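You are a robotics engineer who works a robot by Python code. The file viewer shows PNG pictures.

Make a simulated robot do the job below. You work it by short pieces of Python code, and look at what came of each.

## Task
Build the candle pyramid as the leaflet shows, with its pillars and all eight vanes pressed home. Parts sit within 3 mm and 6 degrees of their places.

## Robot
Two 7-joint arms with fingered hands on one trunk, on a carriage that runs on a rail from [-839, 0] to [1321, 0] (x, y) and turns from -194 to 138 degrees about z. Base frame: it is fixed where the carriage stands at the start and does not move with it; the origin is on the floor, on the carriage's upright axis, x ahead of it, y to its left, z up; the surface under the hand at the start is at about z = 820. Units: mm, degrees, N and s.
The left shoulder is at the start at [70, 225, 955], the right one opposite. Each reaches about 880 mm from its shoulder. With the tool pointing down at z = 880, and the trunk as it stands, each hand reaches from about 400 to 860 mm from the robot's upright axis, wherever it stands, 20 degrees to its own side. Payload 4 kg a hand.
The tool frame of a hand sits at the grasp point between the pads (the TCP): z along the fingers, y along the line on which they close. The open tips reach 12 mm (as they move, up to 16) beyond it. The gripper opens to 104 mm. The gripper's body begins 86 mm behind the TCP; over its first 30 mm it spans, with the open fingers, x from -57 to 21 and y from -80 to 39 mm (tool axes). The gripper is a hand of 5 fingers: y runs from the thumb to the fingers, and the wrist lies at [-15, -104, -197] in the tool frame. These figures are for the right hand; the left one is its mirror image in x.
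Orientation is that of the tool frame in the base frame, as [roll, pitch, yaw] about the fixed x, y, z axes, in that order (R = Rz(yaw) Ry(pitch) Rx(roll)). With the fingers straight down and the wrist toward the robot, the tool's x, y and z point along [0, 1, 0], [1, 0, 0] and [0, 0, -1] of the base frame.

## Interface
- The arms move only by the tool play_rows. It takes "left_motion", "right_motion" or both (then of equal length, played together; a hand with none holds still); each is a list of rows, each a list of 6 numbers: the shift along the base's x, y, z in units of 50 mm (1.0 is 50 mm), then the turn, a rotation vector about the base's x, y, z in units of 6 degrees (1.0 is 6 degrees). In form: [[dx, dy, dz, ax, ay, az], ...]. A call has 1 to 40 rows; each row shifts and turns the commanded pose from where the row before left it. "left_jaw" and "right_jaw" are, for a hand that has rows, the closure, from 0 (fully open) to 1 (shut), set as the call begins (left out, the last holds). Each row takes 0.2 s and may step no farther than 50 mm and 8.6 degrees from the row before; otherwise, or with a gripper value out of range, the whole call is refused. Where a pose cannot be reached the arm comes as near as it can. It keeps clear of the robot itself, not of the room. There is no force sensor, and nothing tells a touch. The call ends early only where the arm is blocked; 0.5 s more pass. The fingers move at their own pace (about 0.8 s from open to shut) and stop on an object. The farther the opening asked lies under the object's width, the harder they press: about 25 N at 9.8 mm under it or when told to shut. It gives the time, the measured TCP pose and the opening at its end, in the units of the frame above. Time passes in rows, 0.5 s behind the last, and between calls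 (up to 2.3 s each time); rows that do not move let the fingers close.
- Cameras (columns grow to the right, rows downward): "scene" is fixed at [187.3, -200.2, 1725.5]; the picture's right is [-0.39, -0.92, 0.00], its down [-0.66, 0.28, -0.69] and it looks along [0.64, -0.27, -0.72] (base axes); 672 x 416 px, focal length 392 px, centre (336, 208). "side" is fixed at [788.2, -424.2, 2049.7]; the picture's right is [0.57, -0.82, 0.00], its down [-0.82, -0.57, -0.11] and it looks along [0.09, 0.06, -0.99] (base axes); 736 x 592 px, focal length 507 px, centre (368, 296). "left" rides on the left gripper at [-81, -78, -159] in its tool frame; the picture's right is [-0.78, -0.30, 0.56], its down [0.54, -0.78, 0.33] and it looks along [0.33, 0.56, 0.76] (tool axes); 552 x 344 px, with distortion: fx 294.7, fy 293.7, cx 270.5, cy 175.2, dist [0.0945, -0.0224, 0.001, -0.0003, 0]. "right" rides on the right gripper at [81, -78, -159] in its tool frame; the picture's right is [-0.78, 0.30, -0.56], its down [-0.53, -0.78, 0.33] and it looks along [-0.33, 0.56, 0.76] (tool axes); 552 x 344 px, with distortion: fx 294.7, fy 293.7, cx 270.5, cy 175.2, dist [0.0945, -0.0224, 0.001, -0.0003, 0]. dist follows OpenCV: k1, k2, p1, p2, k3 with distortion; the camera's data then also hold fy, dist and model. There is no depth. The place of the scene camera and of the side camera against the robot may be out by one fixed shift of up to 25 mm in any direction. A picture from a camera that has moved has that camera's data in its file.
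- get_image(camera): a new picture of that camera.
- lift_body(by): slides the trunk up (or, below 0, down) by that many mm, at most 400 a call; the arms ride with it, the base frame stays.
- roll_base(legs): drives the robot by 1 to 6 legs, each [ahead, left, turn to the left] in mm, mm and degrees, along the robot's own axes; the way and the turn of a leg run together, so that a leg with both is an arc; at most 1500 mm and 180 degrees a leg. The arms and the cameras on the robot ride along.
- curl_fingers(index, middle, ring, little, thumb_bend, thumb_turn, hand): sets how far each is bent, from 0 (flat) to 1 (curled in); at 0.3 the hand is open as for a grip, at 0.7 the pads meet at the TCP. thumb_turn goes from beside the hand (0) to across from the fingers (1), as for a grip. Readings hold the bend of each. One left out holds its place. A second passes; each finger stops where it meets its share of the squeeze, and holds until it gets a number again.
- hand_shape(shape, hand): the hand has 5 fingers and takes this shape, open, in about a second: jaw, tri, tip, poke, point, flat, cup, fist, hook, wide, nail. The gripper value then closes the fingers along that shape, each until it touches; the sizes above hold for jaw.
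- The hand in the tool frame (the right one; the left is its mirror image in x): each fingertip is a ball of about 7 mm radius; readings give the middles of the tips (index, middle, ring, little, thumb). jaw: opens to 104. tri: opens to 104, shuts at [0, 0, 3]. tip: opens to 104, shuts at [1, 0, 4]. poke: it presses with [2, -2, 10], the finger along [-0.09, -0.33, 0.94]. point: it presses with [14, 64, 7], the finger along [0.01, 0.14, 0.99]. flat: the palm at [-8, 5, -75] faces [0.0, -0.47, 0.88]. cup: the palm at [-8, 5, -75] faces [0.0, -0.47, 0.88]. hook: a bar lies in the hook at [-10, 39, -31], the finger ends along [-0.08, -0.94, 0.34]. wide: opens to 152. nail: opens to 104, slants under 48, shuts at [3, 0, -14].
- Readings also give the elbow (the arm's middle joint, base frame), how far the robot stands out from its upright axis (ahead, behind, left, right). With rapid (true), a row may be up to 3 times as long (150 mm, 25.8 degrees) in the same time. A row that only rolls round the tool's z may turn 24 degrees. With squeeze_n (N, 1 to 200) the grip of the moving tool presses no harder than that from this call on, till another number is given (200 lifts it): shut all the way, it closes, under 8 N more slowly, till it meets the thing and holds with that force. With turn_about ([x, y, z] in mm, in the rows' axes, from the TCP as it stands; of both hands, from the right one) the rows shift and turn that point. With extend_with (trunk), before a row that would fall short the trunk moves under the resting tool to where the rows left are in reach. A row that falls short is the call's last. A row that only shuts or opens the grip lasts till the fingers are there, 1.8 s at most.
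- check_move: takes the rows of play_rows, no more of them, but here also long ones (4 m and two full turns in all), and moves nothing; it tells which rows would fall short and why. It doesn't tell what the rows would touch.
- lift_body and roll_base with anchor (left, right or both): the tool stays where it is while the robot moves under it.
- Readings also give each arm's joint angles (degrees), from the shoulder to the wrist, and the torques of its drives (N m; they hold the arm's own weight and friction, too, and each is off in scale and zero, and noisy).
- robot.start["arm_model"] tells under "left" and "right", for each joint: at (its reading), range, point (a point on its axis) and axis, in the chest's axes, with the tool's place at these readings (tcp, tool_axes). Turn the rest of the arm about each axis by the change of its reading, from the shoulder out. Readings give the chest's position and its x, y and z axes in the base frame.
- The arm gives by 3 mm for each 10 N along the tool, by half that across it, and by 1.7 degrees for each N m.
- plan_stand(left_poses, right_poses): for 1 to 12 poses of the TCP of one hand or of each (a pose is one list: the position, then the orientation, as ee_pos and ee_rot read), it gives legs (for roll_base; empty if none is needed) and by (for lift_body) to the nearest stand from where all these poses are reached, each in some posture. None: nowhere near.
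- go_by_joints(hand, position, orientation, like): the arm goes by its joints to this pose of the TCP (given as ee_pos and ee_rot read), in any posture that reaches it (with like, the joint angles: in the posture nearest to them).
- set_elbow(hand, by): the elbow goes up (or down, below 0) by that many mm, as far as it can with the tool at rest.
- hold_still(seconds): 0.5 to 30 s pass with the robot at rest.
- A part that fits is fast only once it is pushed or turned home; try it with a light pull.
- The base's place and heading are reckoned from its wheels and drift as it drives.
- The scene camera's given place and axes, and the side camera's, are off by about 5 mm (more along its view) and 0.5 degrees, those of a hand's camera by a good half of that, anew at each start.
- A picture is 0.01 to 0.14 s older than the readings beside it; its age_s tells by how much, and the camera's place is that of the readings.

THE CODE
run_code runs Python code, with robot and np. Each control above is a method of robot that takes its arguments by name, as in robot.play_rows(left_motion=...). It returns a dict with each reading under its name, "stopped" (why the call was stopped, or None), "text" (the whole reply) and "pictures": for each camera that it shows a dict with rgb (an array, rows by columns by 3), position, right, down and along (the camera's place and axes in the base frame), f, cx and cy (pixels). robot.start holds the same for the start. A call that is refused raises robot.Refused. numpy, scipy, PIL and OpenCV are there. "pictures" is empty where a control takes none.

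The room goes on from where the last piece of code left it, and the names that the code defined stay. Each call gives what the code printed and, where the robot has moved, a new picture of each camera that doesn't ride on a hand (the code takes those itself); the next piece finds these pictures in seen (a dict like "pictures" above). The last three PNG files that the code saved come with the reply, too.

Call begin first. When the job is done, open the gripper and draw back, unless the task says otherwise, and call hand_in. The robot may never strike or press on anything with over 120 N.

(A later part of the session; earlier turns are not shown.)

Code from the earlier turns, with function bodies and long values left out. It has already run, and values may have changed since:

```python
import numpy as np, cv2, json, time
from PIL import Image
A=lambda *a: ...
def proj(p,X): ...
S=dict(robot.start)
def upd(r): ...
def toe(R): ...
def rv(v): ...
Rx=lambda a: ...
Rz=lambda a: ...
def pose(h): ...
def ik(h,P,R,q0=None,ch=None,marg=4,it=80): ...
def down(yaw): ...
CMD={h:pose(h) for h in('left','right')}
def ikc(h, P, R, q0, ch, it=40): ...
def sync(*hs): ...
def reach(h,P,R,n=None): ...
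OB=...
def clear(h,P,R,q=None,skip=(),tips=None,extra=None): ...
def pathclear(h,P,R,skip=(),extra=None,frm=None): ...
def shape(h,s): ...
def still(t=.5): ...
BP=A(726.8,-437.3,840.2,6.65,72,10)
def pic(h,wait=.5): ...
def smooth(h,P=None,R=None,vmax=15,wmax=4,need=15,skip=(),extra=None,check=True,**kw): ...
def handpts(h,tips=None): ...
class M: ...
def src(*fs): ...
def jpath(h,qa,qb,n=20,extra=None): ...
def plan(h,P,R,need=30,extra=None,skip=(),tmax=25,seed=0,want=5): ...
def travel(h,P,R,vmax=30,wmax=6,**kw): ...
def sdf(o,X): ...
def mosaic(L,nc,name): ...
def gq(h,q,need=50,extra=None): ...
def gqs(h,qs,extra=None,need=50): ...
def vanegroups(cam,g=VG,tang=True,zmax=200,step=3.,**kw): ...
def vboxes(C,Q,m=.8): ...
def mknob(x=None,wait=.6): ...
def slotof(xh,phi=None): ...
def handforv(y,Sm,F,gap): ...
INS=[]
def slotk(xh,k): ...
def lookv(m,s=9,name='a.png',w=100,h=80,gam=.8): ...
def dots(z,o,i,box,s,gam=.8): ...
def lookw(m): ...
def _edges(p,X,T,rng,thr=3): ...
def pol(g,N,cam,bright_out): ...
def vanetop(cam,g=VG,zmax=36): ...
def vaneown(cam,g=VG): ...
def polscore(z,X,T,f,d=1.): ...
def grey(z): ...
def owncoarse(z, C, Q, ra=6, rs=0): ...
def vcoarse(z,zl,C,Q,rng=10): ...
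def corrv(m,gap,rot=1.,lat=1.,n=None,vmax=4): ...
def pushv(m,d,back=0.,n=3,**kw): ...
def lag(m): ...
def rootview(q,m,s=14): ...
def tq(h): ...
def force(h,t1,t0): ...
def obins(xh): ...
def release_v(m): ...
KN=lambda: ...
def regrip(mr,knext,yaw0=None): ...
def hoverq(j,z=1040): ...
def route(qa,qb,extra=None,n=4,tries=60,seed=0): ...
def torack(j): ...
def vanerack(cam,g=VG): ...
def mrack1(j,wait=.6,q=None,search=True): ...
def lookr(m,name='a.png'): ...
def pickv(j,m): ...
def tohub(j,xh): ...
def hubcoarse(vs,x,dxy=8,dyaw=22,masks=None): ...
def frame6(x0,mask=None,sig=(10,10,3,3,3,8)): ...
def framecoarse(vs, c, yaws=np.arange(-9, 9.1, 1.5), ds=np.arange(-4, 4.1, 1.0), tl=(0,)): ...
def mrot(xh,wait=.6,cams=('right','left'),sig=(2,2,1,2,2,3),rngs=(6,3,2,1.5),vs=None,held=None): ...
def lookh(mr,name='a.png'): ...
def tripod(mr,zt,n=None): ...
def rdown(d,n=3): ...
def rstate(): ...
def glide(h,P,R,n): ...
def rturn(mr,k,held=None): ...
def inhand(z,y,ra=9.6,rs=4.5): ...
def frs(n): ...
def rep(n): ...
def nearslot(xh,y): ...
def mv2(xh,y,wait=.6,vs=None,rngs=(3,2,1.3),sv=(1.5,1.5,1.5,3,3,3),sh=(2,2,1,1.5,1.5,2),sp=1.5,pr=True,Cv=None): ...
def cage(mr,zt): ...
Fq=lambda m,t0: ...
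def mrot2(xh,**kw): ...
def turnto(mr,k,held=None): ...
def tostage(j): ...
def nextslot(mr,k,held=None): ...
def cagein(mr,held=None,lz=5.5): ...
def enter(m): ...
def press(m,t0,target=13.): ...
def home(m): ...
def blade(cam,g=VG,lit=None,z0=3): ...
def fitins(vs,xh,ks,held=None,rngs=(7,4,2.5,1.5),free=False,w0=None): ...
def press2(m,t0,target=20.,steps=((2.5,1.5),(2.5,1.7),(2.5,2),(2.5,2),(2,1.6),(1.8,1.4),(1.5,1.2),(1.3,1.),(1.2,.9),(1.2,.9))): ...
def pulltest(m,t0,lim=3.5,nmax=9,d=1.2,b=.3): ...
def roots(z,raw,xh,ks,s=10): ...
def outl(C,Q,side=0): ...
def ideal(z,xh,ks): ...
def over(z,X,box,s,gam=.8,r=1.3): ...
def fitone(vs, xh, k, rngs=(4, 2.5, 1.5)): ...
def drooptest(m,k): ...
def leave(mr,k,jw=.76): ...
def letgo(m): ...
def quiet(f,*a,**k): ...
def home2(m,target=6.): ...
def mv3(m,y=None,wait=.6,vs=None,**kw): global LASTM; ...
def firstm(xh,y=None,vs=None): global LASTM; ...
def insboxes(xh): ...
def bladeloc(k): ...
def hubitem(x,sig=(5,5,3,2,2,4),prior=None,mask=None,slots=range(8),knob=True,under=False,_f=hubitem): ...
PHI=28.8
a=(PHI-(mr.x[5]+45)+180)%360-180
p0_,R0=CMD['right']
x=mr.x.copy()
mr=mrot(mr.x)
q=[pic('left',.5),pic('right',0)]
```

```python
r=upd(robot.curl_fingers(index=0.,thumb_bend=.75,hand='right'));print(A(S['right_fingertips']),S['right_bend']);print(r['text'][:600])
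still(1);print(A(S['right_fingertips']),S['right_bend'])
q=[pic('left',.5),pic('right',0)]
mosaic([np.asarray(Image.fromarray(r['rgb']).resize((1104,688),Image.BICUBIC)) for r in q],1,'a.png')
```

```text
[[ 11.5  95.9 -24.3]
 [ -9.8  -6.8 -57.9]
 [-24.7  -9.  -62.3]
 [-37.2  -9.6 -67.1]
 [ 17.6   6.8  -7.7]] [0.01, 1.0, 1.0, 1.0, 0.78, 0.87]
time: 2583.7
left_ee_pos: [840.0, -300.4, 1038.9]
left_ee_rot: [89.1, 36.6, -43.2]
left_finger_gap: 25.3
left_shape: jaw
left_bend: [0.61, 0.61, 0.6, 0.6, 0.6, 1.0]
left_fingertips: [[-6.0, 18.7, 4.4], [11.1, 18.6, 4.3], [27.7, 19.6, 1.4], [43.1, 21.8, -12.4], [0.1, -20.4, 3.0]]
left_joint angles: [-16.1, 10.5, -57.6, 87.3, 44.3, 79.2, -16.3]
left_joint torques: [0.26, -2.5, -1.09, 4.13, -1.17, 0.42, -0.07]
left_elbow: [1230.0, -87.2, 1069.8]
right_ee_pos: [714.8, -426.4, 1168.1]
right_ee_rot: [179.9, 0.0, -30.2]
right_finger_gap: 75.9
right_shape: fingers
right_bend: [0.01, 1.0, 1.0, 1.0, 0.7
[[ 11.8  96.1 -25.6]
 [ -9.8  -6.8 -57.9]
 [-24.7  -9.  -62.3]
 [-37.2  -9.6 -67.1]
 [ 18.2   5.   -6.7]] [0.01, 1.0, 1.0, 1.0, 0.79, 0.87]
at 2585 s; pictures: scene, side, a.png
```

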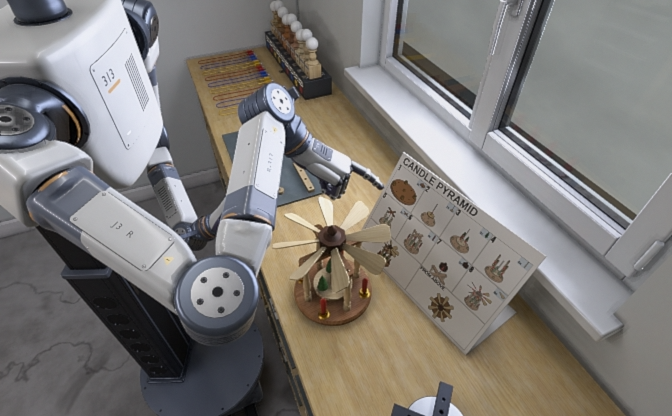

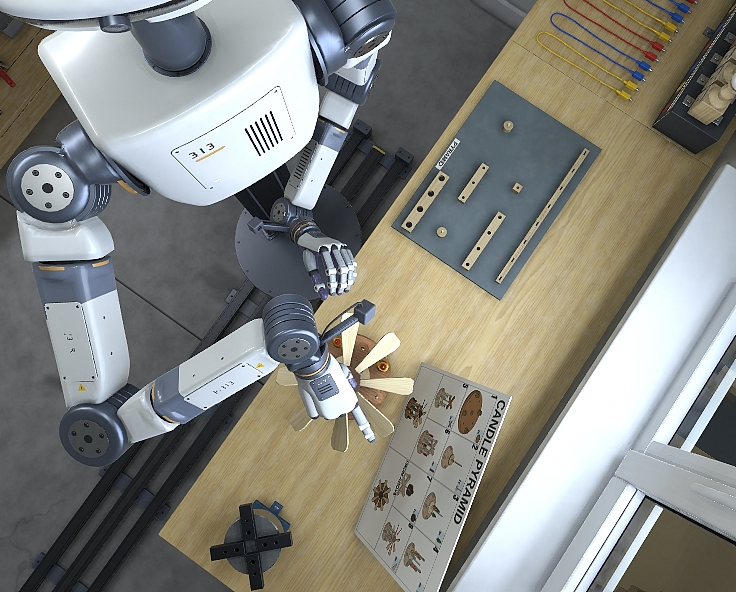

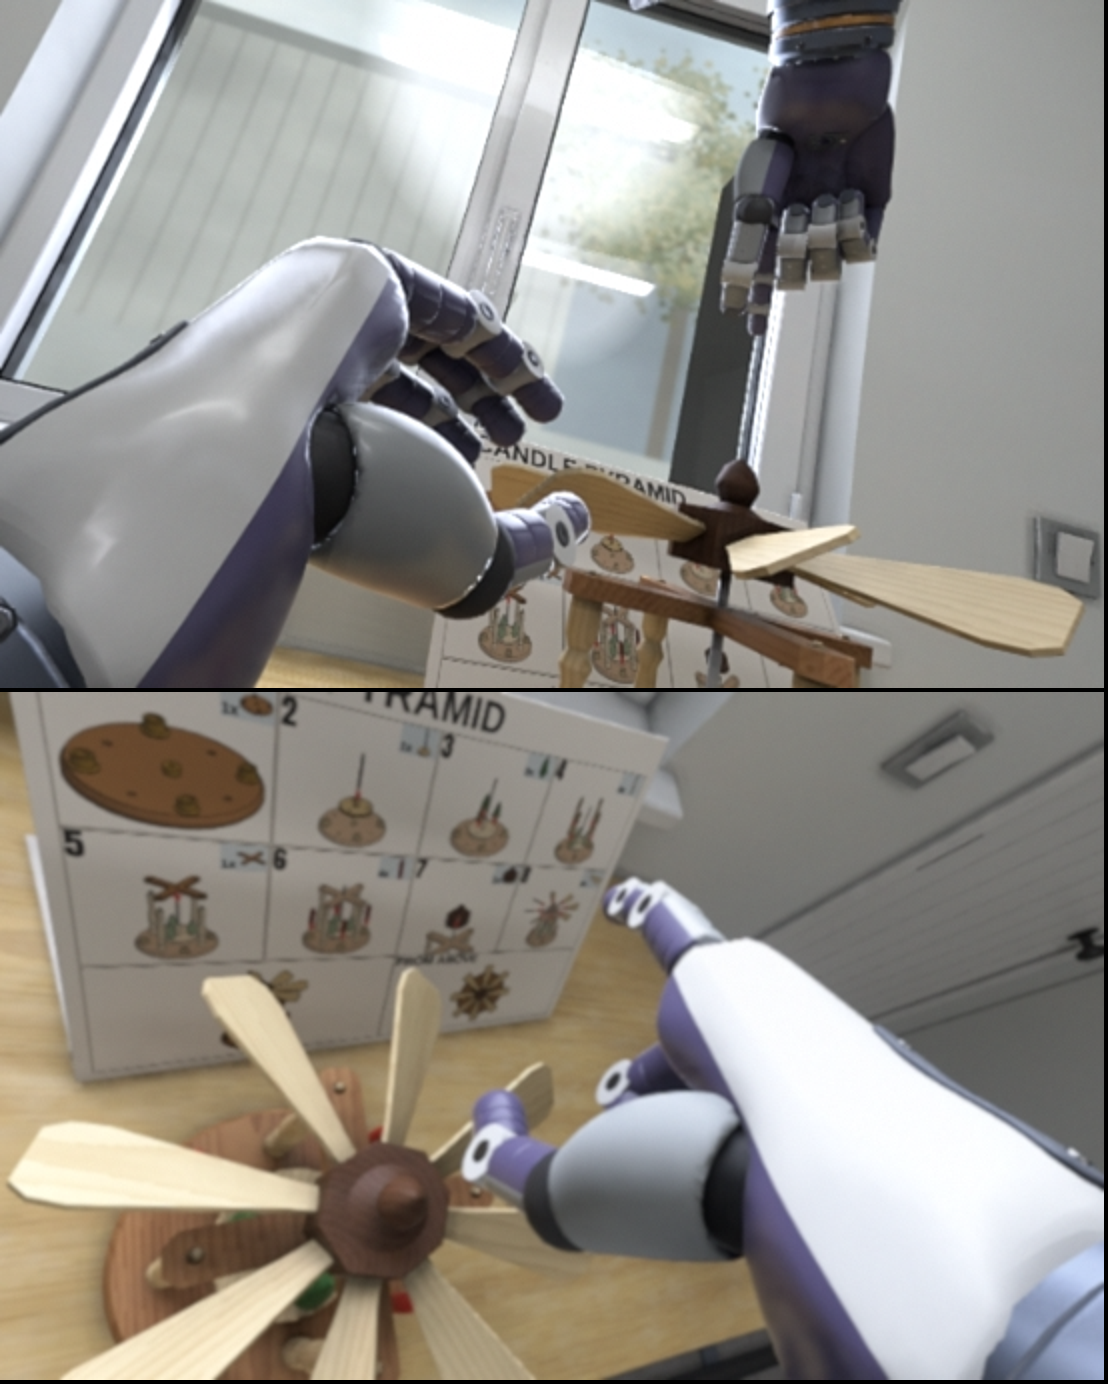

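```python
upd(robot.curl_fingers(thumb_bend=.62,hand='right'));upd(robot.curl_fingers(thumb_bend=.62,hand='right'));print(A(S['right_fingertips']),S['right_bend'])
_handpts0=handpts;POINT={'right':True,'left':False};DI=A(0,.74,.672)
def handpts(h,tips=None):
    if not POINT[h]: return _handpts0(h,tips)
    s=1 if h=='right' else -1;tp=A(S[h+'_fingertips']);L=[]
    def chain(ps,rs,n=3):
        for (p,q),(r0,r1) in zip(zip(ps,ps[1:]),zip(rs,rs[1:])):
            for a in np.linspace(0,1,n+1)[:-1]: L.append(np.r_[p*(1-a)+q*a,r0*(1-a)+r1*a])
    t=tp[0];chain([t,t-18*DI,t-43*DI,t-88*DI,t-100*DI],[7.3,9,10,11.5,12],4)
    for j,(t,kx) in enumerate(zip(tp[1:4],A(-8,-27,-45)*s)):
        pp=A(t[0],(18,17,12)[j],(-32,-35,-45)[j]);chain([t,A(t[0],-6,t[2]+20),pp,A(kx,(36,33,26)[j],-80),A(kx,26,-90)],[7.5,9,10.5,11.5,12])
    t=tp[4];chain([t,A(t[0],t[1]*.85-13,-17),A(8*s,t[1]*.3-26,-49),A(4*s,-28,-80),A(4*s,-28,-110)],[8,10.5,12,17,16])
    return np.vstack([A(L),_handpts0(h)[-10:]])
PILL=[A(BP[0]+1.5,BP[1]+1.5,0)+Rz(BP[3]+90*j)@A(72,0,1002.) for j in range(4)]
SKP=('xa','xb','P0','P1','P2','P3','PP0','PP1','PP2','PP3')
def pokepose(h,pt,yaw,bx,by):
    R=Rz(yaw)@rv(A(bx,by,0))@Rz(-yaw)@down(yaw)@Rx(47.8)
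    return pt+A(0,0,7)-R@A(S[h+'_fingertips'])[0],R
P,R=pokepose('right',PILL[0],-110,0,0);print(R@DI)
from scipy.spatial.transform import Rotation
q0=A(S['right_joint angles']);RES={}
for j in range(4):
    out=[]
    for yaw in range(-180,0,15):
        for by in (-24,-16,-8,0):
            for bx in (-12,-6,0,6,12):
                P,R=pokepose('right',PILL[j],yaw,bx,by);c=clear('right',P,R,None,SKP)
                if c[0]<2.5: continue
                out.append([c[0],yaw,bx,by,c[1]])
    out.sort(reverse=True);res=[]
    for o in out[:70]:
        P,R=pokepose('right',PILL[j],*o[1:4]);q,mg=ikc('right',P,R,q0,None,it=15)
        if mg>3: res.append((o,round(mg),q.round()))
    RES[j]=res;print('pillar',j,len(out),len(res))
    for r in sorted(res,key=lambda r:-(min(r[0][0],6)+.3*min(r[1],15)-.05*np.hypot(*r[0][2:4])))[:5]: print('  ',r)
```

```text
[[ 11.8  96.1 -25.6]
 [ -9.8  -6.8 -57.9]
 [-24.7  -9.  -62.3]
 [-37.2  -9.6 -67.1]
 [ 18.7 -15.4  -0.8]] [0.01, 1.0, 1.0, 1.0, 0.49, 0.87]
[ 0.  0. -1.]
pillar 0 82 70
   ([np.float64(6.1), -75, -12, 0, 'w1_3'], 31, array([  91.,   14., -113.,  102.,   87.,  -84.,   52.]))
   ([np.float64(6.3), -165, 0, -16, 'w1_3'], 24, array([  77.,   13., -101.,  105.,   72.,  -85.,  148.]))
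   ([np.float64(5.9), -105, -12, -8, 'w1_3'], 32, array([  87.,   15., -110.,  105.,   84.,  -83.,   86.]))
   ([np.float64(6.8), -150, -6, -16, 'w1_3'], 34, array([  84.,   11., -108.,  104.,   80.,  -81.,  134.]))
   ([np.float64(6.8), -135, -12, -16, 'w0_4'], 32, array([  88.,    9., -112.,  103.,   84.,  -82.,  120.]))
pillar 1 60 60
   ([np.float64(6.0), -105, 12, 0, 'w3_3'], 29, array([ 76.,  50., -98., 115.,  89., -73.,  55.]))
   ([np.float64(6.0), -120, 12, 0, 'w2_3'], 25, array([ 73.,  52., -96., 119.,  85., -70.,  73.]))
   ([np.float64(6.4), -90, 12, -8, 'w3_3'], 26, array([ 74.,  53., -97., 118.,  83., -71.,  42.]))
   ([np.float64(6.2), -105, 12, -8, 'w2_3'], 22, array([ 72.,  54., -96., 122.,  78., -69.,  61.]))
   ([np.float64(6.8), -75, 6, -16, 'w2_3'], 22, array([ 71.,  54., -95., 122.,  72., -71.,  32.]))
pillar 2 19 19
   ([np.float64(5.6), -30, 12, 0, 'w5_3'], 31, array([  88.,   26., -111.,   72.,   98.,  -84.,  -38.]))
   ([np.float64(5.5), -15, 12, -8, 'w4_3'], 33, array([  85.,   28., -107.,   71.,   97.,  -82.,  -56.]))
   ([np.float64(5.2), -15, 12, 0, 'w5_3'], 31, array([  88.,   23., -112.,   71.,   95.,  -84.,  -51.]))
   ([np.float64(5.5), -15, 12, -16, 'w4_3'], 35, array([  81.,   32., -102.,   70.,  100.,  -80.,  -62.]))
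   ([np.float64(4.8), -45, 12, 0, 'w4_3'], 31, array([  86.,   30., -108.,   75.,   99.,  -84.,  -24.]))
pillar 3 29 29
   ([np.float64(4.4), -165, -6, 0, 'w6_3'], 32, array([ 76.,  18., -91.,  80.,  90., -83., 115.]))
   ([np.float64(4.1), -15, 0, 0, 'w6_3'], 34, array([  86.,   15., -105.,   72.,   84.,  -81.,  -38.]))
   ([np.float64(4.1), -30, 0, 0, 'w6_3'], 34, array([  87.,   16., -108.,   74.,   88.,  -81.,  -23.]))
   ([np.float64(4.1), -45, 0, 0, 'w6_3'], 33, array([  87.,   17., -108.,   75.,   90.,  -82.,   -9.]))
   ([np.float64(4.1), -60, 0, 0, 'w6_3'], 33, array([  87.,   19., -107.,   77.,   93.,  -82.,    7.]))
at 2587 s; pictures: scene, side
```

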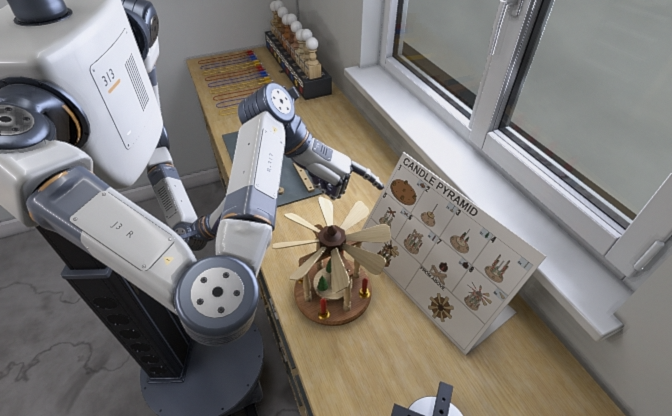

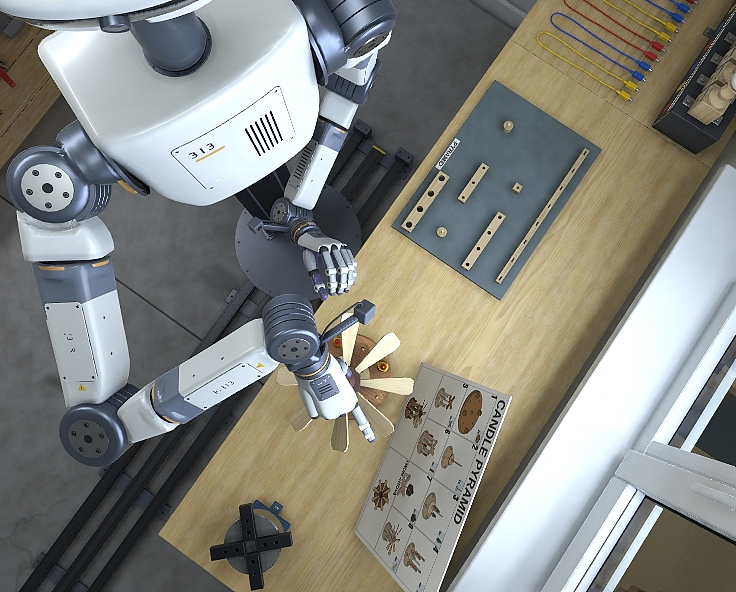

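```python
def restclear(h,P,R):
    H=handpts(h)[9:];X=H[:,:3]@R.T+P
    return min((round(float((sdf(o,X)-H[:,3]).min()),1),n) for n,o in OB.items())
def tipclear(h,P,R):
    H=handpts(h)[:10];X=H[:,:3]@R.T+P
    return min((round(float((sdf(o,X)-H[:,3]).min()),1),n) for n,o in OB.items() if n not in SKP)
for j in range(4):
    print('pillar',j)
    for yaw in range(-180,1,20):
        best=None
        for bx in (-6,0,6):
            for by in (-6,0,6):
                P,R=pokepose('right',PILL[j],yaw,bx,by);a,b=restclear('right',P,R),tipclear('right',P,R);sc=min(a[0]*.5,6)+b[0]-.05*np.hypot(bx,by)
                if best is None or sc>best[0]: best=(sc,bx,by,a,b)
        print('  ',yaw,best[1:])
er=Rz(45)@A(1,0,0);smooth('left',CMD['left'][0]+er*55+A(0,0,-10),vmax=15,need=10)
```

```text
pillar 0
   -180 (6, -6, (18.6, 'w0_3'), (4.5, 'w1_3'))
   -160 (0, -6, (16.2, 'w0_3'), (5.0, 'w0_3'))
   -140 (0, -6, (12.8, 'w1_4'), (4.9, 'w1_3'))
   -120 (-6, -6, (12.4, 'w1_4'), (5.4, 'w0_3'))
   -100 (-6, -6, (12.1, 'w1_4'), (4.9, 'w1_3'))
   -80 (-6, 0, (15.4, 'knob'), (4.5, 'w0_3'))
   -60 (-6, 0, (8.0, 'knob'), (5.3, 'w1_3'))
   -40 (-6, 6, (4.5, 'knob'), (4.7, 'w0_3'))
   -20 (-6, 6, (6.5, 'knob'), (5.4, 'w1_3'))
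   0 (-6, 6, (5.0, 'knob'), (4.5, 'w1_3'))
pillar 1
   -180 (6, 6, (16.4, 'w2_3'), (3.8, 'w2_3'))
   -160 (6, 6, (17.1, 'w2_3'), (4.4, 'w2_3'))
   -140 (6, 6, (17.3, 'w2_3'), (4.7, 'w2_3'))
   -120 (6, 6, (17.1, 'w2_3'), (4.6, 'w2_3'))
   -100 (6, 6, (16.6, 'w2_3'), (4.1, 'w2_3'))
   -80 (6, -6, (16.8, 'w2_3'), (4.1, 'w2_3'))
   -60 (6, 0, (13.2, 'w3_4'), (3.0, 'w2_3'))
   -40 (6, 0, (12.1, 'w3_4'), (2.4, 'w2_3'))
   -20 (-6, -6, (10.5, 'w3_4'), (2.7, 'w2_3'))
   0 (-6, -6, (12.9, 'w3_4'), (3.8, 'w2_3'))
pillar 2
   -180 (-6, 6, (3.3, 'knob'), (3.4, 'w4_3'))
   -160 (-6, 0, (2.5, 'knob'), (3.9, 'w4_3'))
   -140 (-6, 6, (16.3, 'w4_3'), (5.0, 'w4_3'))
   -120 (-6, 6, (16.5, 'w4_3'), (5.2, 'w4_3'))
   -100 (-6, 6, (16.2, 'w4_3'), (4.4, 'w4_2'))
   -80 (0, 6, (15.0, 'w4_3'), (3.9, 'w4_3'))
   -60 (6, 6, (14.9, 'w4_4'), (4.7, 'w4_3'))
   -40 (6, 6, (16.4, 'w4_3'), (5.1, 'w4_3'))
   -20 (6, 6, (16.4, 'w4_3'), (4.9, 'w4_2'))
   0 (6, 0, (14.9, 'w4_3'), (3.8, 'w4_3'))
pillar 3
   -180 (-6, 0, (13.3, 'w6_3'), (3.6, 'w6_3'))
   -160 (-6, 0, (10.6, 'knob'), (4.5, 'w7_3'))
   -140 (-6, 6, (4.6, 'knob'), (3.3, 'w6_3'))
   -120 (-6, 6, (-0.6, 'knob'), (4.6, 'w7_3'))
   -100 (-6, 6, (3.7, 'knob'), (3.7, 'w7_3'))
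   -80 (0, 0, (1.3, 'knob'), (4.1, 'w6_3'))
   -60 (6, 6, (12.1, 'w6_3'), (2.5, 'w6_3'))
   -40 (0, 0, (13.6, 'w6_3'), (4.1, 'w6_3'))
   -20 (0, 0, (13.6, 'w6_3'), (4.1, 'w6_3'))
   0 (0, 0, (13.6, 'w6_3'), (4.1, 'w6_3'))
at 2590 s; pictures: scene, side
```

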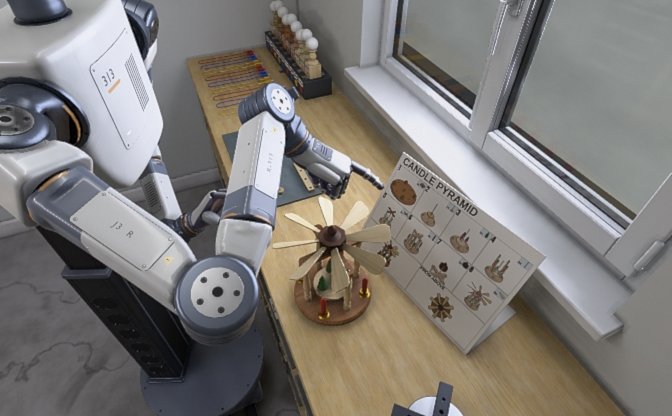

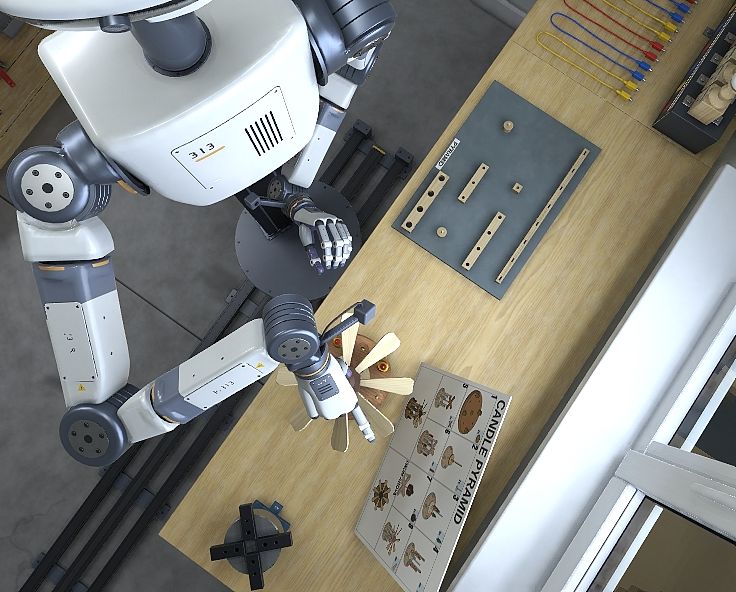

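```python
PK={0:(-120,-4,-4),1:(-110,4,4),2:(-65,4,5),3:(-40,0,0)}
sync('right')
P,R=pokepose('right',PILL[0]+A(0,0,110),*PK[0]);print(P,toe(R));travel('right',P,R,need=25,vmax=20,wmax=4)
mr=mrot(mr.x)
mosaic([over(mr.vs[0],np.vstack(list(mr.o['X'][0].values())),(0,0,552,344),3,r=1.2),over(mr.vs[1],np.vstack(list(mr.o['X'][1].values())),(150,60,552,344),3,r=1.2)],1,'a.png')
```

```text
[ 823.43 -340.42 1167.73] [-136.21    4.    -30.14]
right pos [ 823.8 -340.9 1167.6] rot [-136.5    4.2  -30.3] gap 98.2 q [ 82.  22. -84. 109.  91. -99.  96.] (np.float64(67.8), 'knob')
hub [ 713.9 -429.3 1046.8   -0.6    0.2 -374.4] top in tool [-39.5 179.7   0.5] ['95/227', '65/90', '60/148', '88/155'] D [[-1.4, 0.1, 0.2], [-1.0, 0.2, 0.6]] yaw 6.4
at 2594 s; pictures: scene, side, a.png
```

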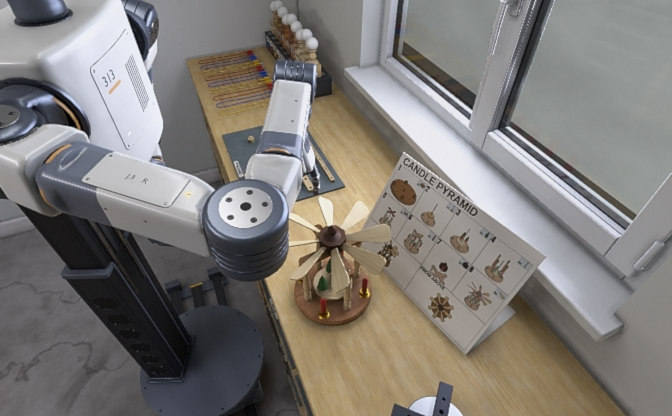

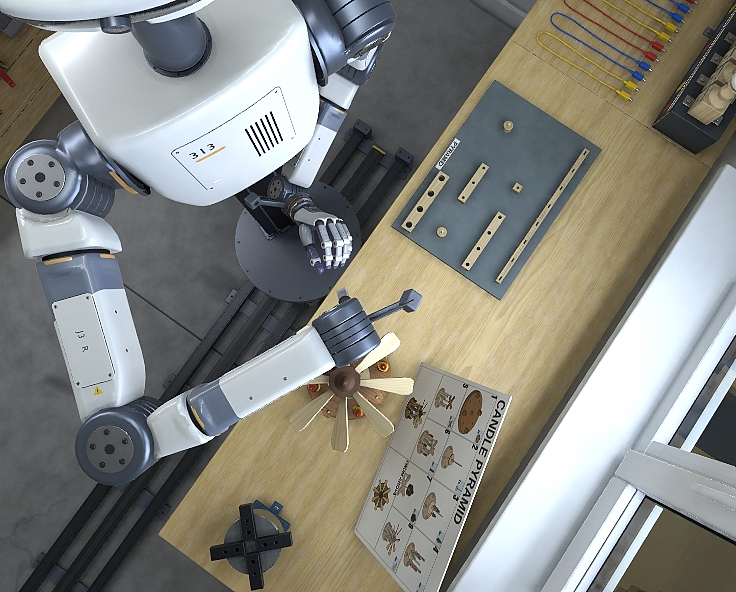

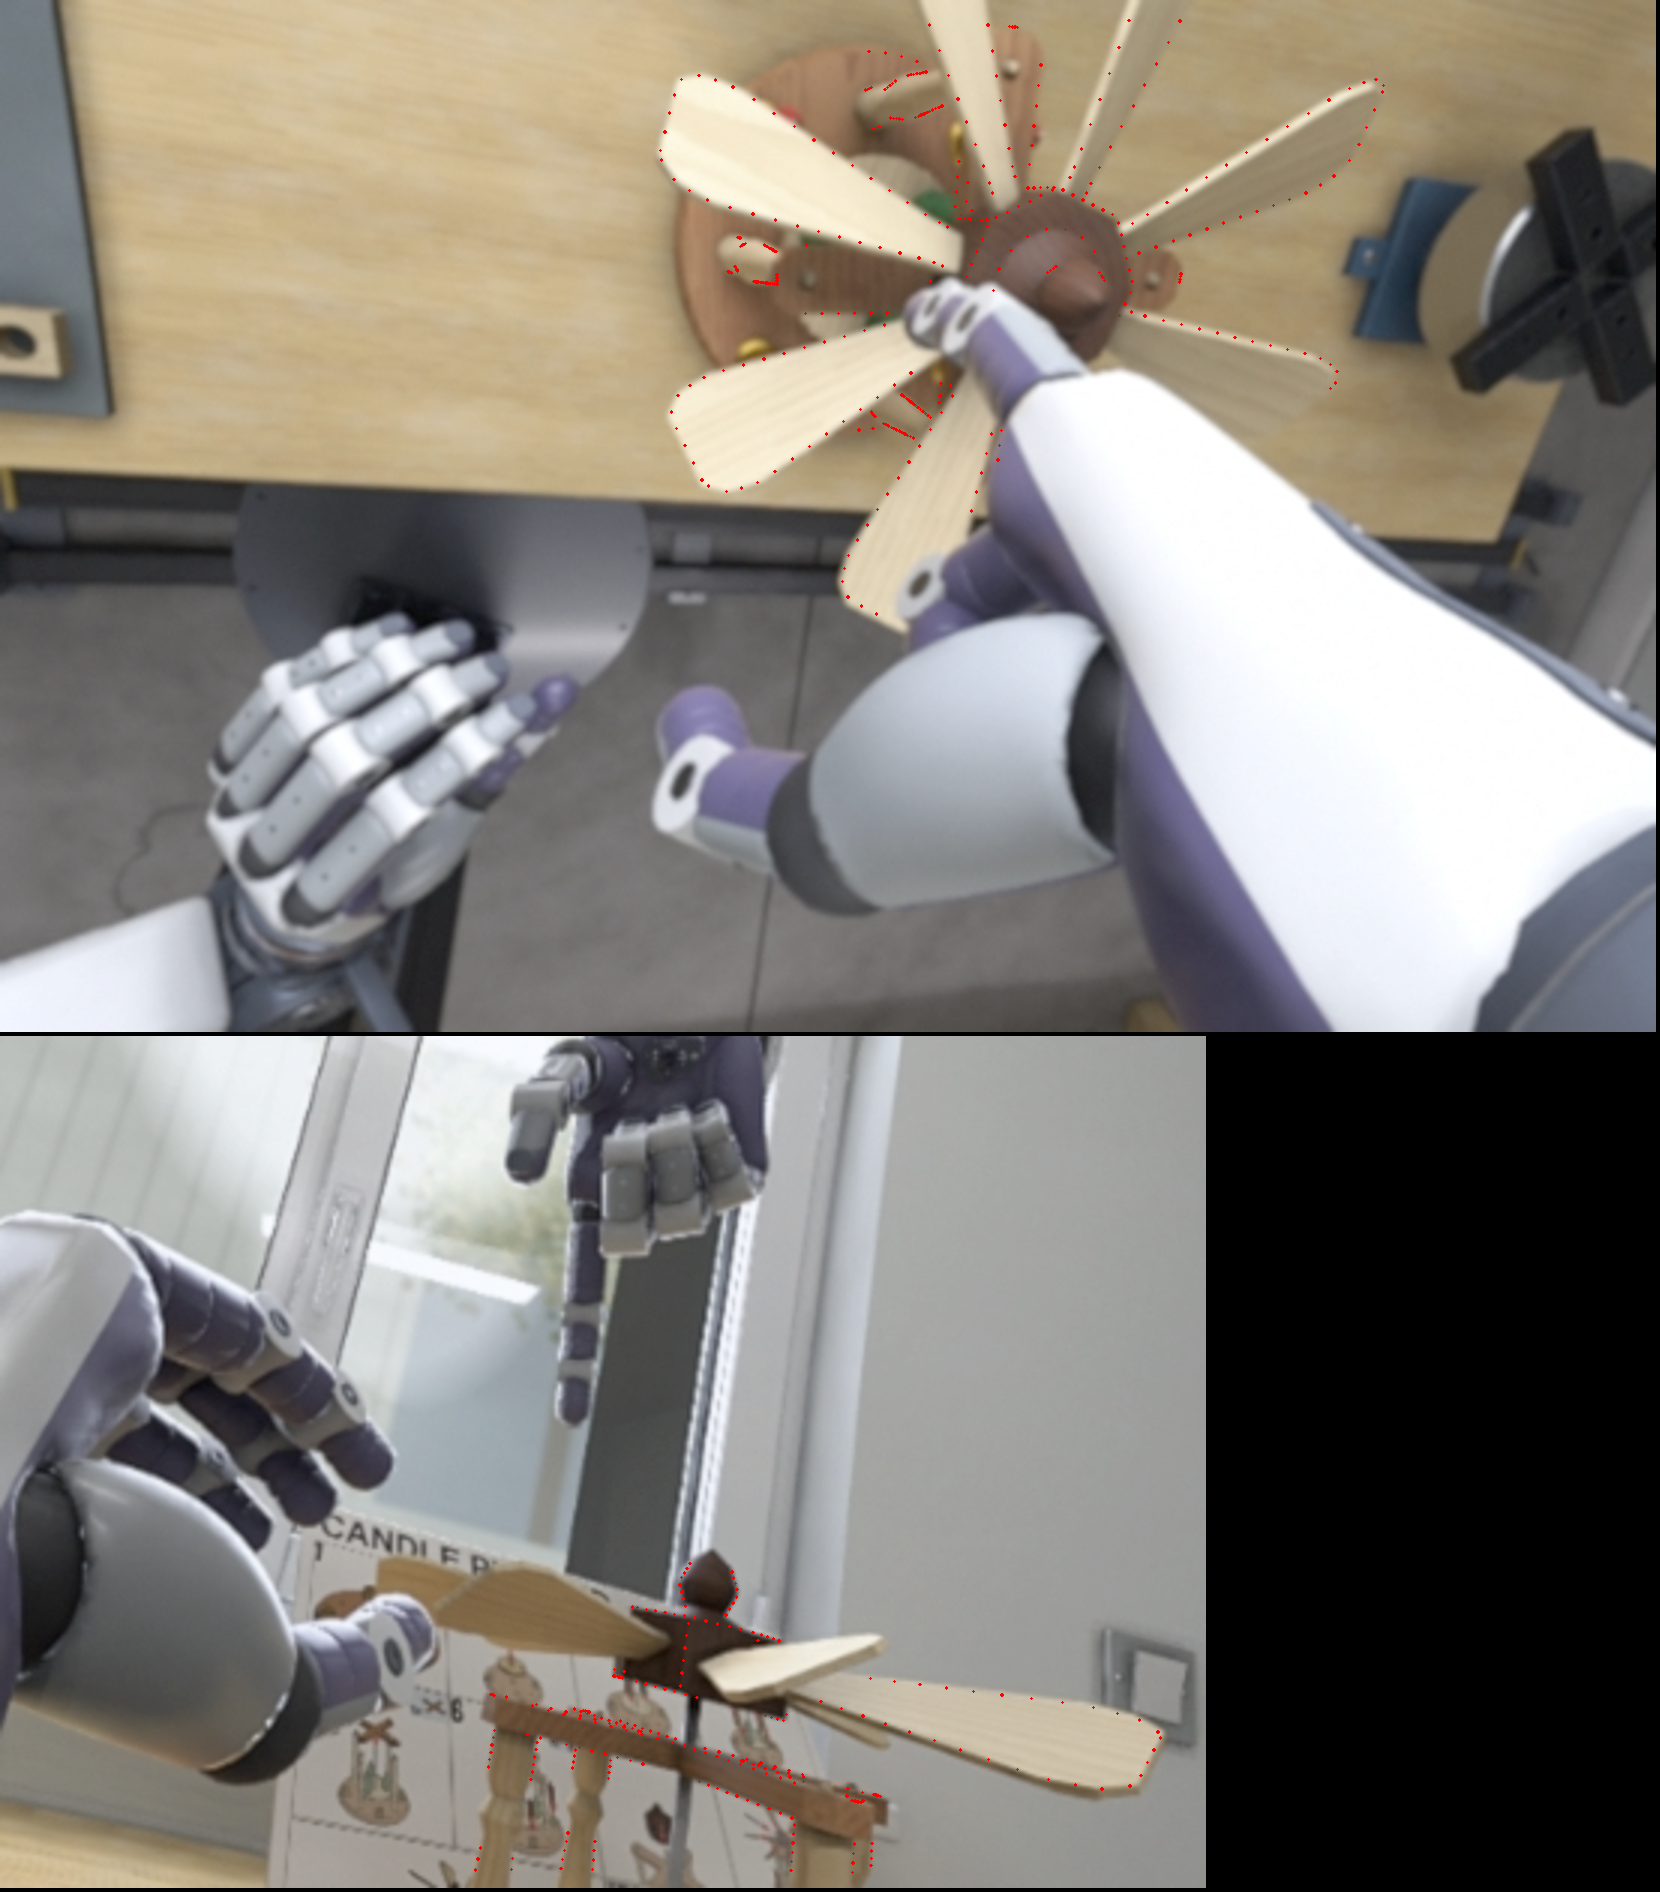

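```python
def pin(j): return A(BP[0],BP[1],0)+Rz(BP[3]+90*j)@A(72,0,1002.)
def tipof(mr): return mr.T[0]+mr.T[1]@A(S['right_fingertips'])[0]
def aimtip(mr,j,dz,vmax=8):
    d=pin(j)+A(0,0,7+dz)-tipof(mr);print('tip off',(tipof(mr)-pin(j)-A(0,0,7)).round(1));n=max(3,int(np.linalg.norm(d)*1.6/vmax));glide('right',CMD['right'][0]+d,CMD['right'][1],n)
def tipview(mr,j,s=6):
    L=[]
    for z in mr.vs:
        c=proj(z,pin(j)+A(0,0,18));x0,y0=int(c[0]-70),int(c[1]-55);L.append(over(z,np.vstack([pin(j),tipof(mr)]),(x0,y0,x0+140,y0+110),s,r=3))
    return L
def godown(mr,j):
    aimtip(mr,j,52,12);mr=mrot(mr.x);obins(mr.x)
    d=pin(j)+A(0,0,7)-tipof(mr);assert np.abs(d[:2]).max()<5;P=mr.T[0]+d;print('clear at the pin',tipclear('right',P,mr.T[1]),restclear('right',P,mr.T[1]))
    assert tipclear('right',P,mr.T[1])[0]>1.5
    if np.linalg.norm(d[:2])>1.2: glide('right',CMD['right'][0]+d*A(1,1,0),CMD['right'][1],3);glide('right',CMD['right'][0]+A(0,0,d[2]+6),CMD['right'][1],9)
    else: aimtip(mr,j,6)
    mr=mrot(mr.x);print('tip off',(tipof(mr)-pin(j)-A(0,0,7)).round(1));mosaic(tipview(mr,j),2,'a.png');return mr
mr=godown(mr,0)
```

```text
tip off [ -1.1   0.1 110.4]
hub [ 713.8 -429.2 1046.6   -0.3   -0.3 -374.2] top in tool [-44.3 139.9 -41.9] ['76/200', '65/89', '70/153', '95/155'] D [[-1.2, 0.3, -0.3], [-0.7, 0.7, 0.4]] yaw 6.3
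clear at the pin (2.4, 'w0_3') (12.4, 'w1_4')
tip off [-0.6  0.5 51.8]
hub [ 714.  -428.3 1046.7   -0.5    0.  -374.7] top in tool [-48.7 107.1 -74.4] ['81/161', '66/89', '93/156', '91/155'] D [[-2.1, 0.5, -0.8], [-0.3, 0.9, 0.5]] yaw 6.1
tip off [-0.1 -0.3  5.7]
at 2599 s; pictures: scene, side, a.png
```

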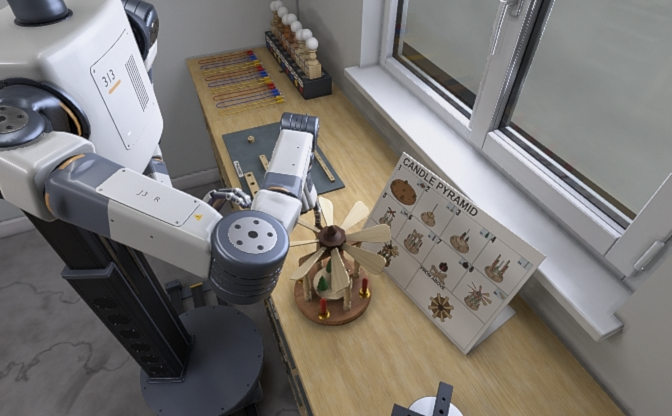

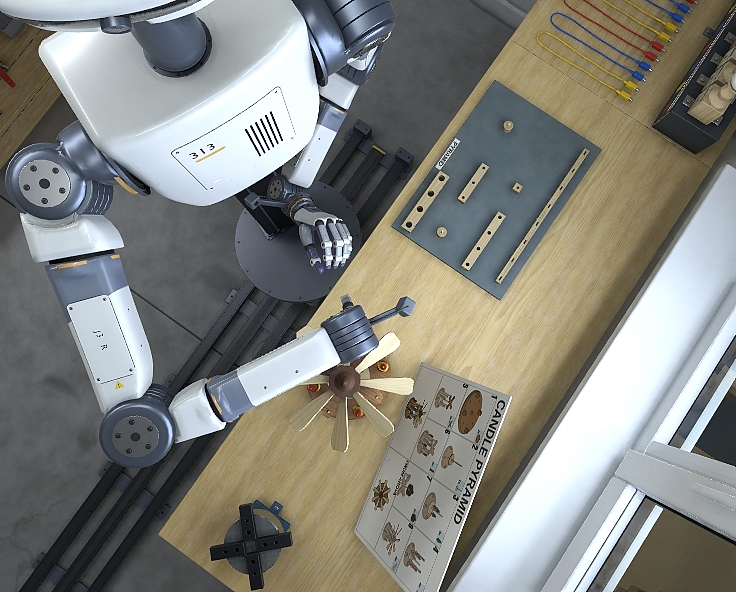

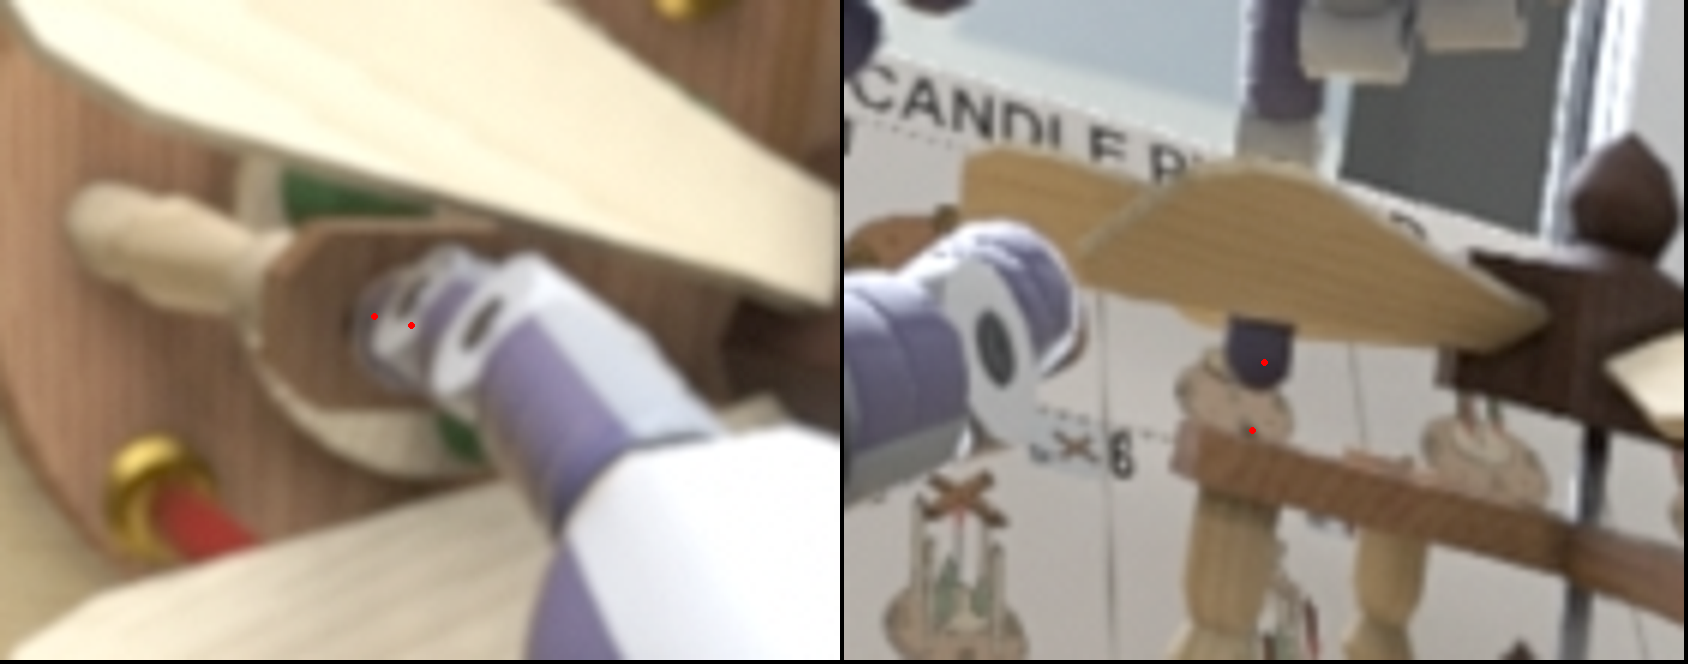

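```python
def poke(mr,j,target=19):
    t0=tq('right');tp0=A(S['right_fingertips'])[0].copy();tot=0;p0=pose('right')[0].copy()
    for d in (5.5,2,2,2,1.5,1.5,1.5,1.5,1,1):
        rdown(d,n=3 if d>3 else 2);tot+=d;still(.5);f=force('right',tq('right'),t0);df=A(S['right_fingertips'])[0]-tp0
        print('  down %.1f'%tot,'moved',(pose('right')[0]-p0).round(1),'F',f.round(1),'finger',df.round(1))
        if -f[2]>target or np.linalg.norm(df)>5 or np.linalg.norm(f[:2])>6.5: break
    m2=mrot(mr.x);L=tipview(m2,j)
    rdown(-tot,n=4);glide('right',CMD['right'][0]+A(0,0,50),CMD['right'][1],8);glide('right',CMD['right'][0]+A(0,0,45),CMD['right'][1],5)
    mr=mrot(m2.x);obins(mr.x);mosaic(L,2,'b.png');return mr
mr=poke(mr,0)
```

```text
down 5.5 moved [ 0.5  0.6 -5.8] F [ 0.9 -0.  -0.7] finger [0. 0. 0.]
  down 7.5 moved [-0.4  2.5 -6.8] F [ 0.7 -0.4 -3.1] finger [0.4 0.7 0.3]
  down 9.5 moved [ 2.2 -0.4 -8.5] F [-0.2  1.3 -3.8] finger [-1.1  0.1  1.8]
  down 11.5 moved [ 1.7  0.2 -8.7] F [-1.5  0.9 -7.5] finger [-0.6 -2.1  3.5]
  down 13.0 moved [ 2.8 -0.7 -9.3] F [-1.3  0.4 -9.9] finger [-1.  -2.2  4.7]
hub [ 714.7 -427.7 1046.8   -0.7    0.2 -374.6] top in tool [-52.5 100.5 -79.3] ['81/152', '64/90', '93/159', '89/153'] D [[-2.3, 0.3, -0.7], [0.3, -0.2, -0.4]] yaw 6.2
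hub [ 714.5 -428.1 1046.9   -0.8    0.5 -374.7] top in tool [-42.2 171.6  -6.9] ['123/244', '66/90', '68/138', '95/156'] D [[-1.2, 0.2, -0.0], [-0.9, 0.2, -0.4]] yaw 6.4
at 2612 s; pictures: scene, side, b.png
```

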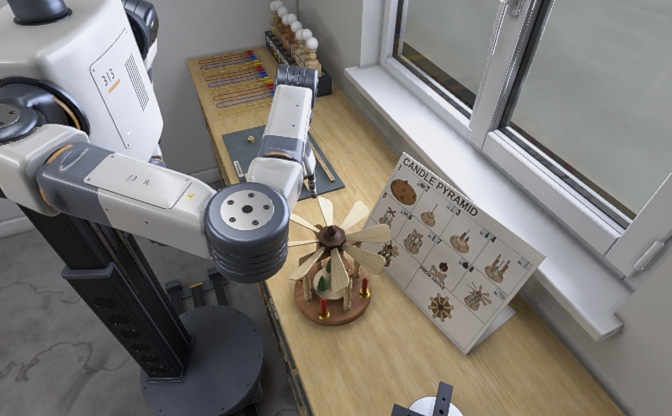

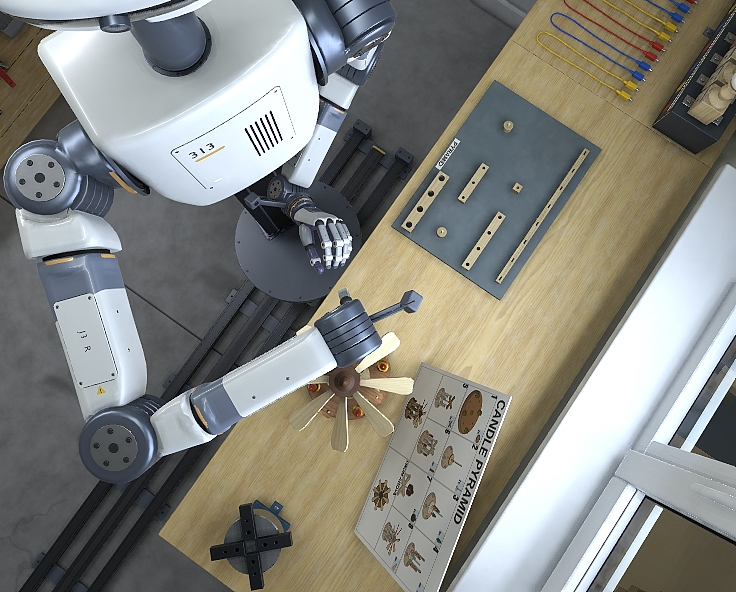

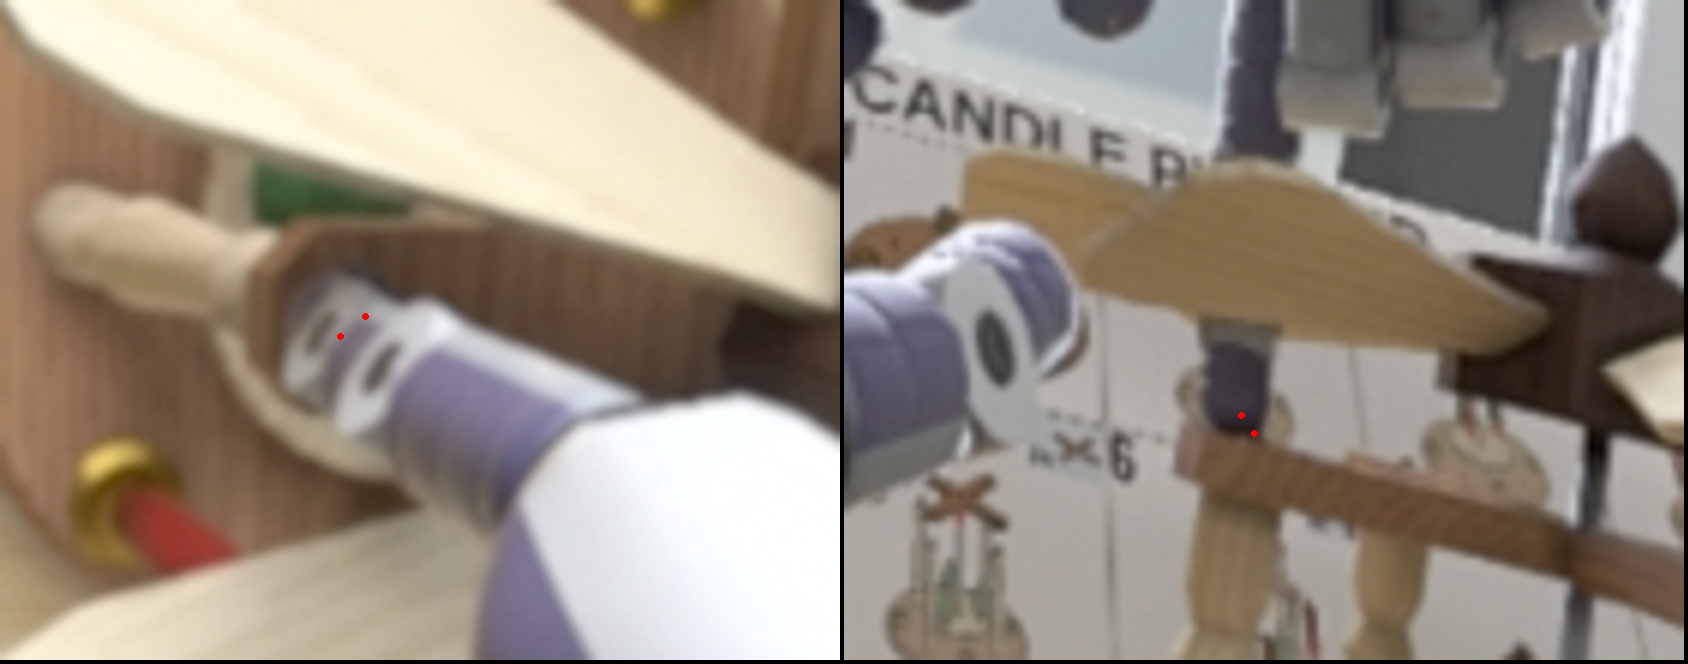

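```python
def pin(j): return A(BP[0],BP[1],0)+Rz(BP[3]+90*j)@A(78,0,1000.6)
def poke(mr,j,target=18):
    t0=tq('right');tp0=A(S['right_fingertips'])[0].copy();tot=0;p0=pose('right')[0].copy()
    for d in (6,2.5,2,2,2,1.5,1.5,1.5,1,1):
        rdown(d,n=3 if d>3 else 2);tot+=d;still(.5);f=force('right',tq('right'),t0);df=A(S['right_fingertips'])[0]-tp0
        print('  down %.1f'%tot,'moved',(pose('right')[0]-p0).round(1),'F',f.round(1),'finger',df.round(1))
        if -f[2]>target or np.linalg.norm(df)>6 or np.linalg.norm(f[:2])>5.5: break
    m2=mrot(mr.x);L=tipview(m2,j)
    rdown(-tot,n=4);glide('right',CMD['right'][0]+A(0,0,50),CMD['right'][1],8);glide('right',CMD['right'][0]+A(0,0,45),CMD['right'][1],5)
    mr=mrot(m2.x);obins(mr.x);mosaic(L,2,'b.png');return mr
print(A(S['right_fingertips'])[0],S['right_bend'])
mr=godown(mr,0);mr=poke(mr,0)
```

```text
[ 11.4  93.3 -20.3] [0.02, 1.0, 1.0, 1.0, 0.49, 0.87]
tip off [-3.1  4.  99.2]
hub [ 714.5 -427.6 1046.9   -0.7    0.3 -374.6] top in tool [-50.7 138.5 -39.5] ['89/205', '66/90', '79/135', '95/156'] D [[-1.2, 0.4, -0.3], [-0.5, 0.9, -0.4]] yaw 6.3
clear at the pin (3.4, 'w0_3') (12.2, 'w0_4')
hub [ 714.4 -428.1 1046.8   -0.6    0.2 -374.7] top in tool [-54.6 104.8 -70.1] ['83/162', '64/91', '87/154', '92/156'] D [[-1.8, -0.4, -0.9], [-0.6, 0.5, -0.5]] yaw 6.3
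tip off [1.3 0.7 6.5]
  down 6.0 moved [ 0.3  0.  -6. ] F [ 0.3  0.2 -0.1] finger [-0.3  0.9 -0.4]
  down 8.5 moved [ 0.1  0.3 -9.5] F [-0.1  0.3 -0.1] finger [-0.8  2.1 -3.1]
  down 10.5 moved [ -1.1   0.5 -10.4] F [ 0.6  0.7 -1.3] finger [ 1.2  3.5 -3.4]
  down 12.5 moved [ -1.   -1.  -10.8] F [-0.   1.1 -3.8] finger [-0.3  1.9 -3.5]
  down 14.5 moved [ -0.1  -0.6 -11.4] F [ 0.4  1.1 -7. ] finger [ 0.8  2.4 -3.3]
  down 16.0 moved [ -0.5  -1.1 -12.5] F [ 0.6  0.7 -9.4] finger [-0.1  2.1 -2.4]
  down 17.5 moved [  0.8  -1.3 -13.5] F [ -0.2   1.5 -11.7] finger [-1.   2.4 -2.8]
  down 19.0 moved [ -1.    0.  -13.9] F [  0.5   0.9 -14.4] finger [ 0.  2. -3.]
  down 20.0 moved [ -0.9  -0.4 -14.1] F [ -0.2   1.3 -15. ] finger [ 0.4  1.5 -3.3]
  down 21.0 moved [  0.4  -2.4 -14.2] F [ -0.1   1.1 -17.1] finger [-0.4  3.4 -2.5]
hub [ 713.7 -428.9 1044.3   -0.8   -0.  -374.8] top in tool [-55.3  99.1 -77.1] ['78/142', '68/90', '73/165', '70/161'] D [[-2.1, 2.3, -2.6], [-1.9, 0.5, -0.3]] yaw 5.6
hub [ 714.4 -428.  1046.8   -0.7    0.6 -375.1] top in tool [-46.5 171.5  -3. ] ['110/221', '68/91', '78/129', '84/156'] D [[-0.8, 1.3, -0.5], [-0.5, 1.9, 0.1]] yaw 5.9
at 2638 s; pictures: scene, side, a.png, b.png
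```

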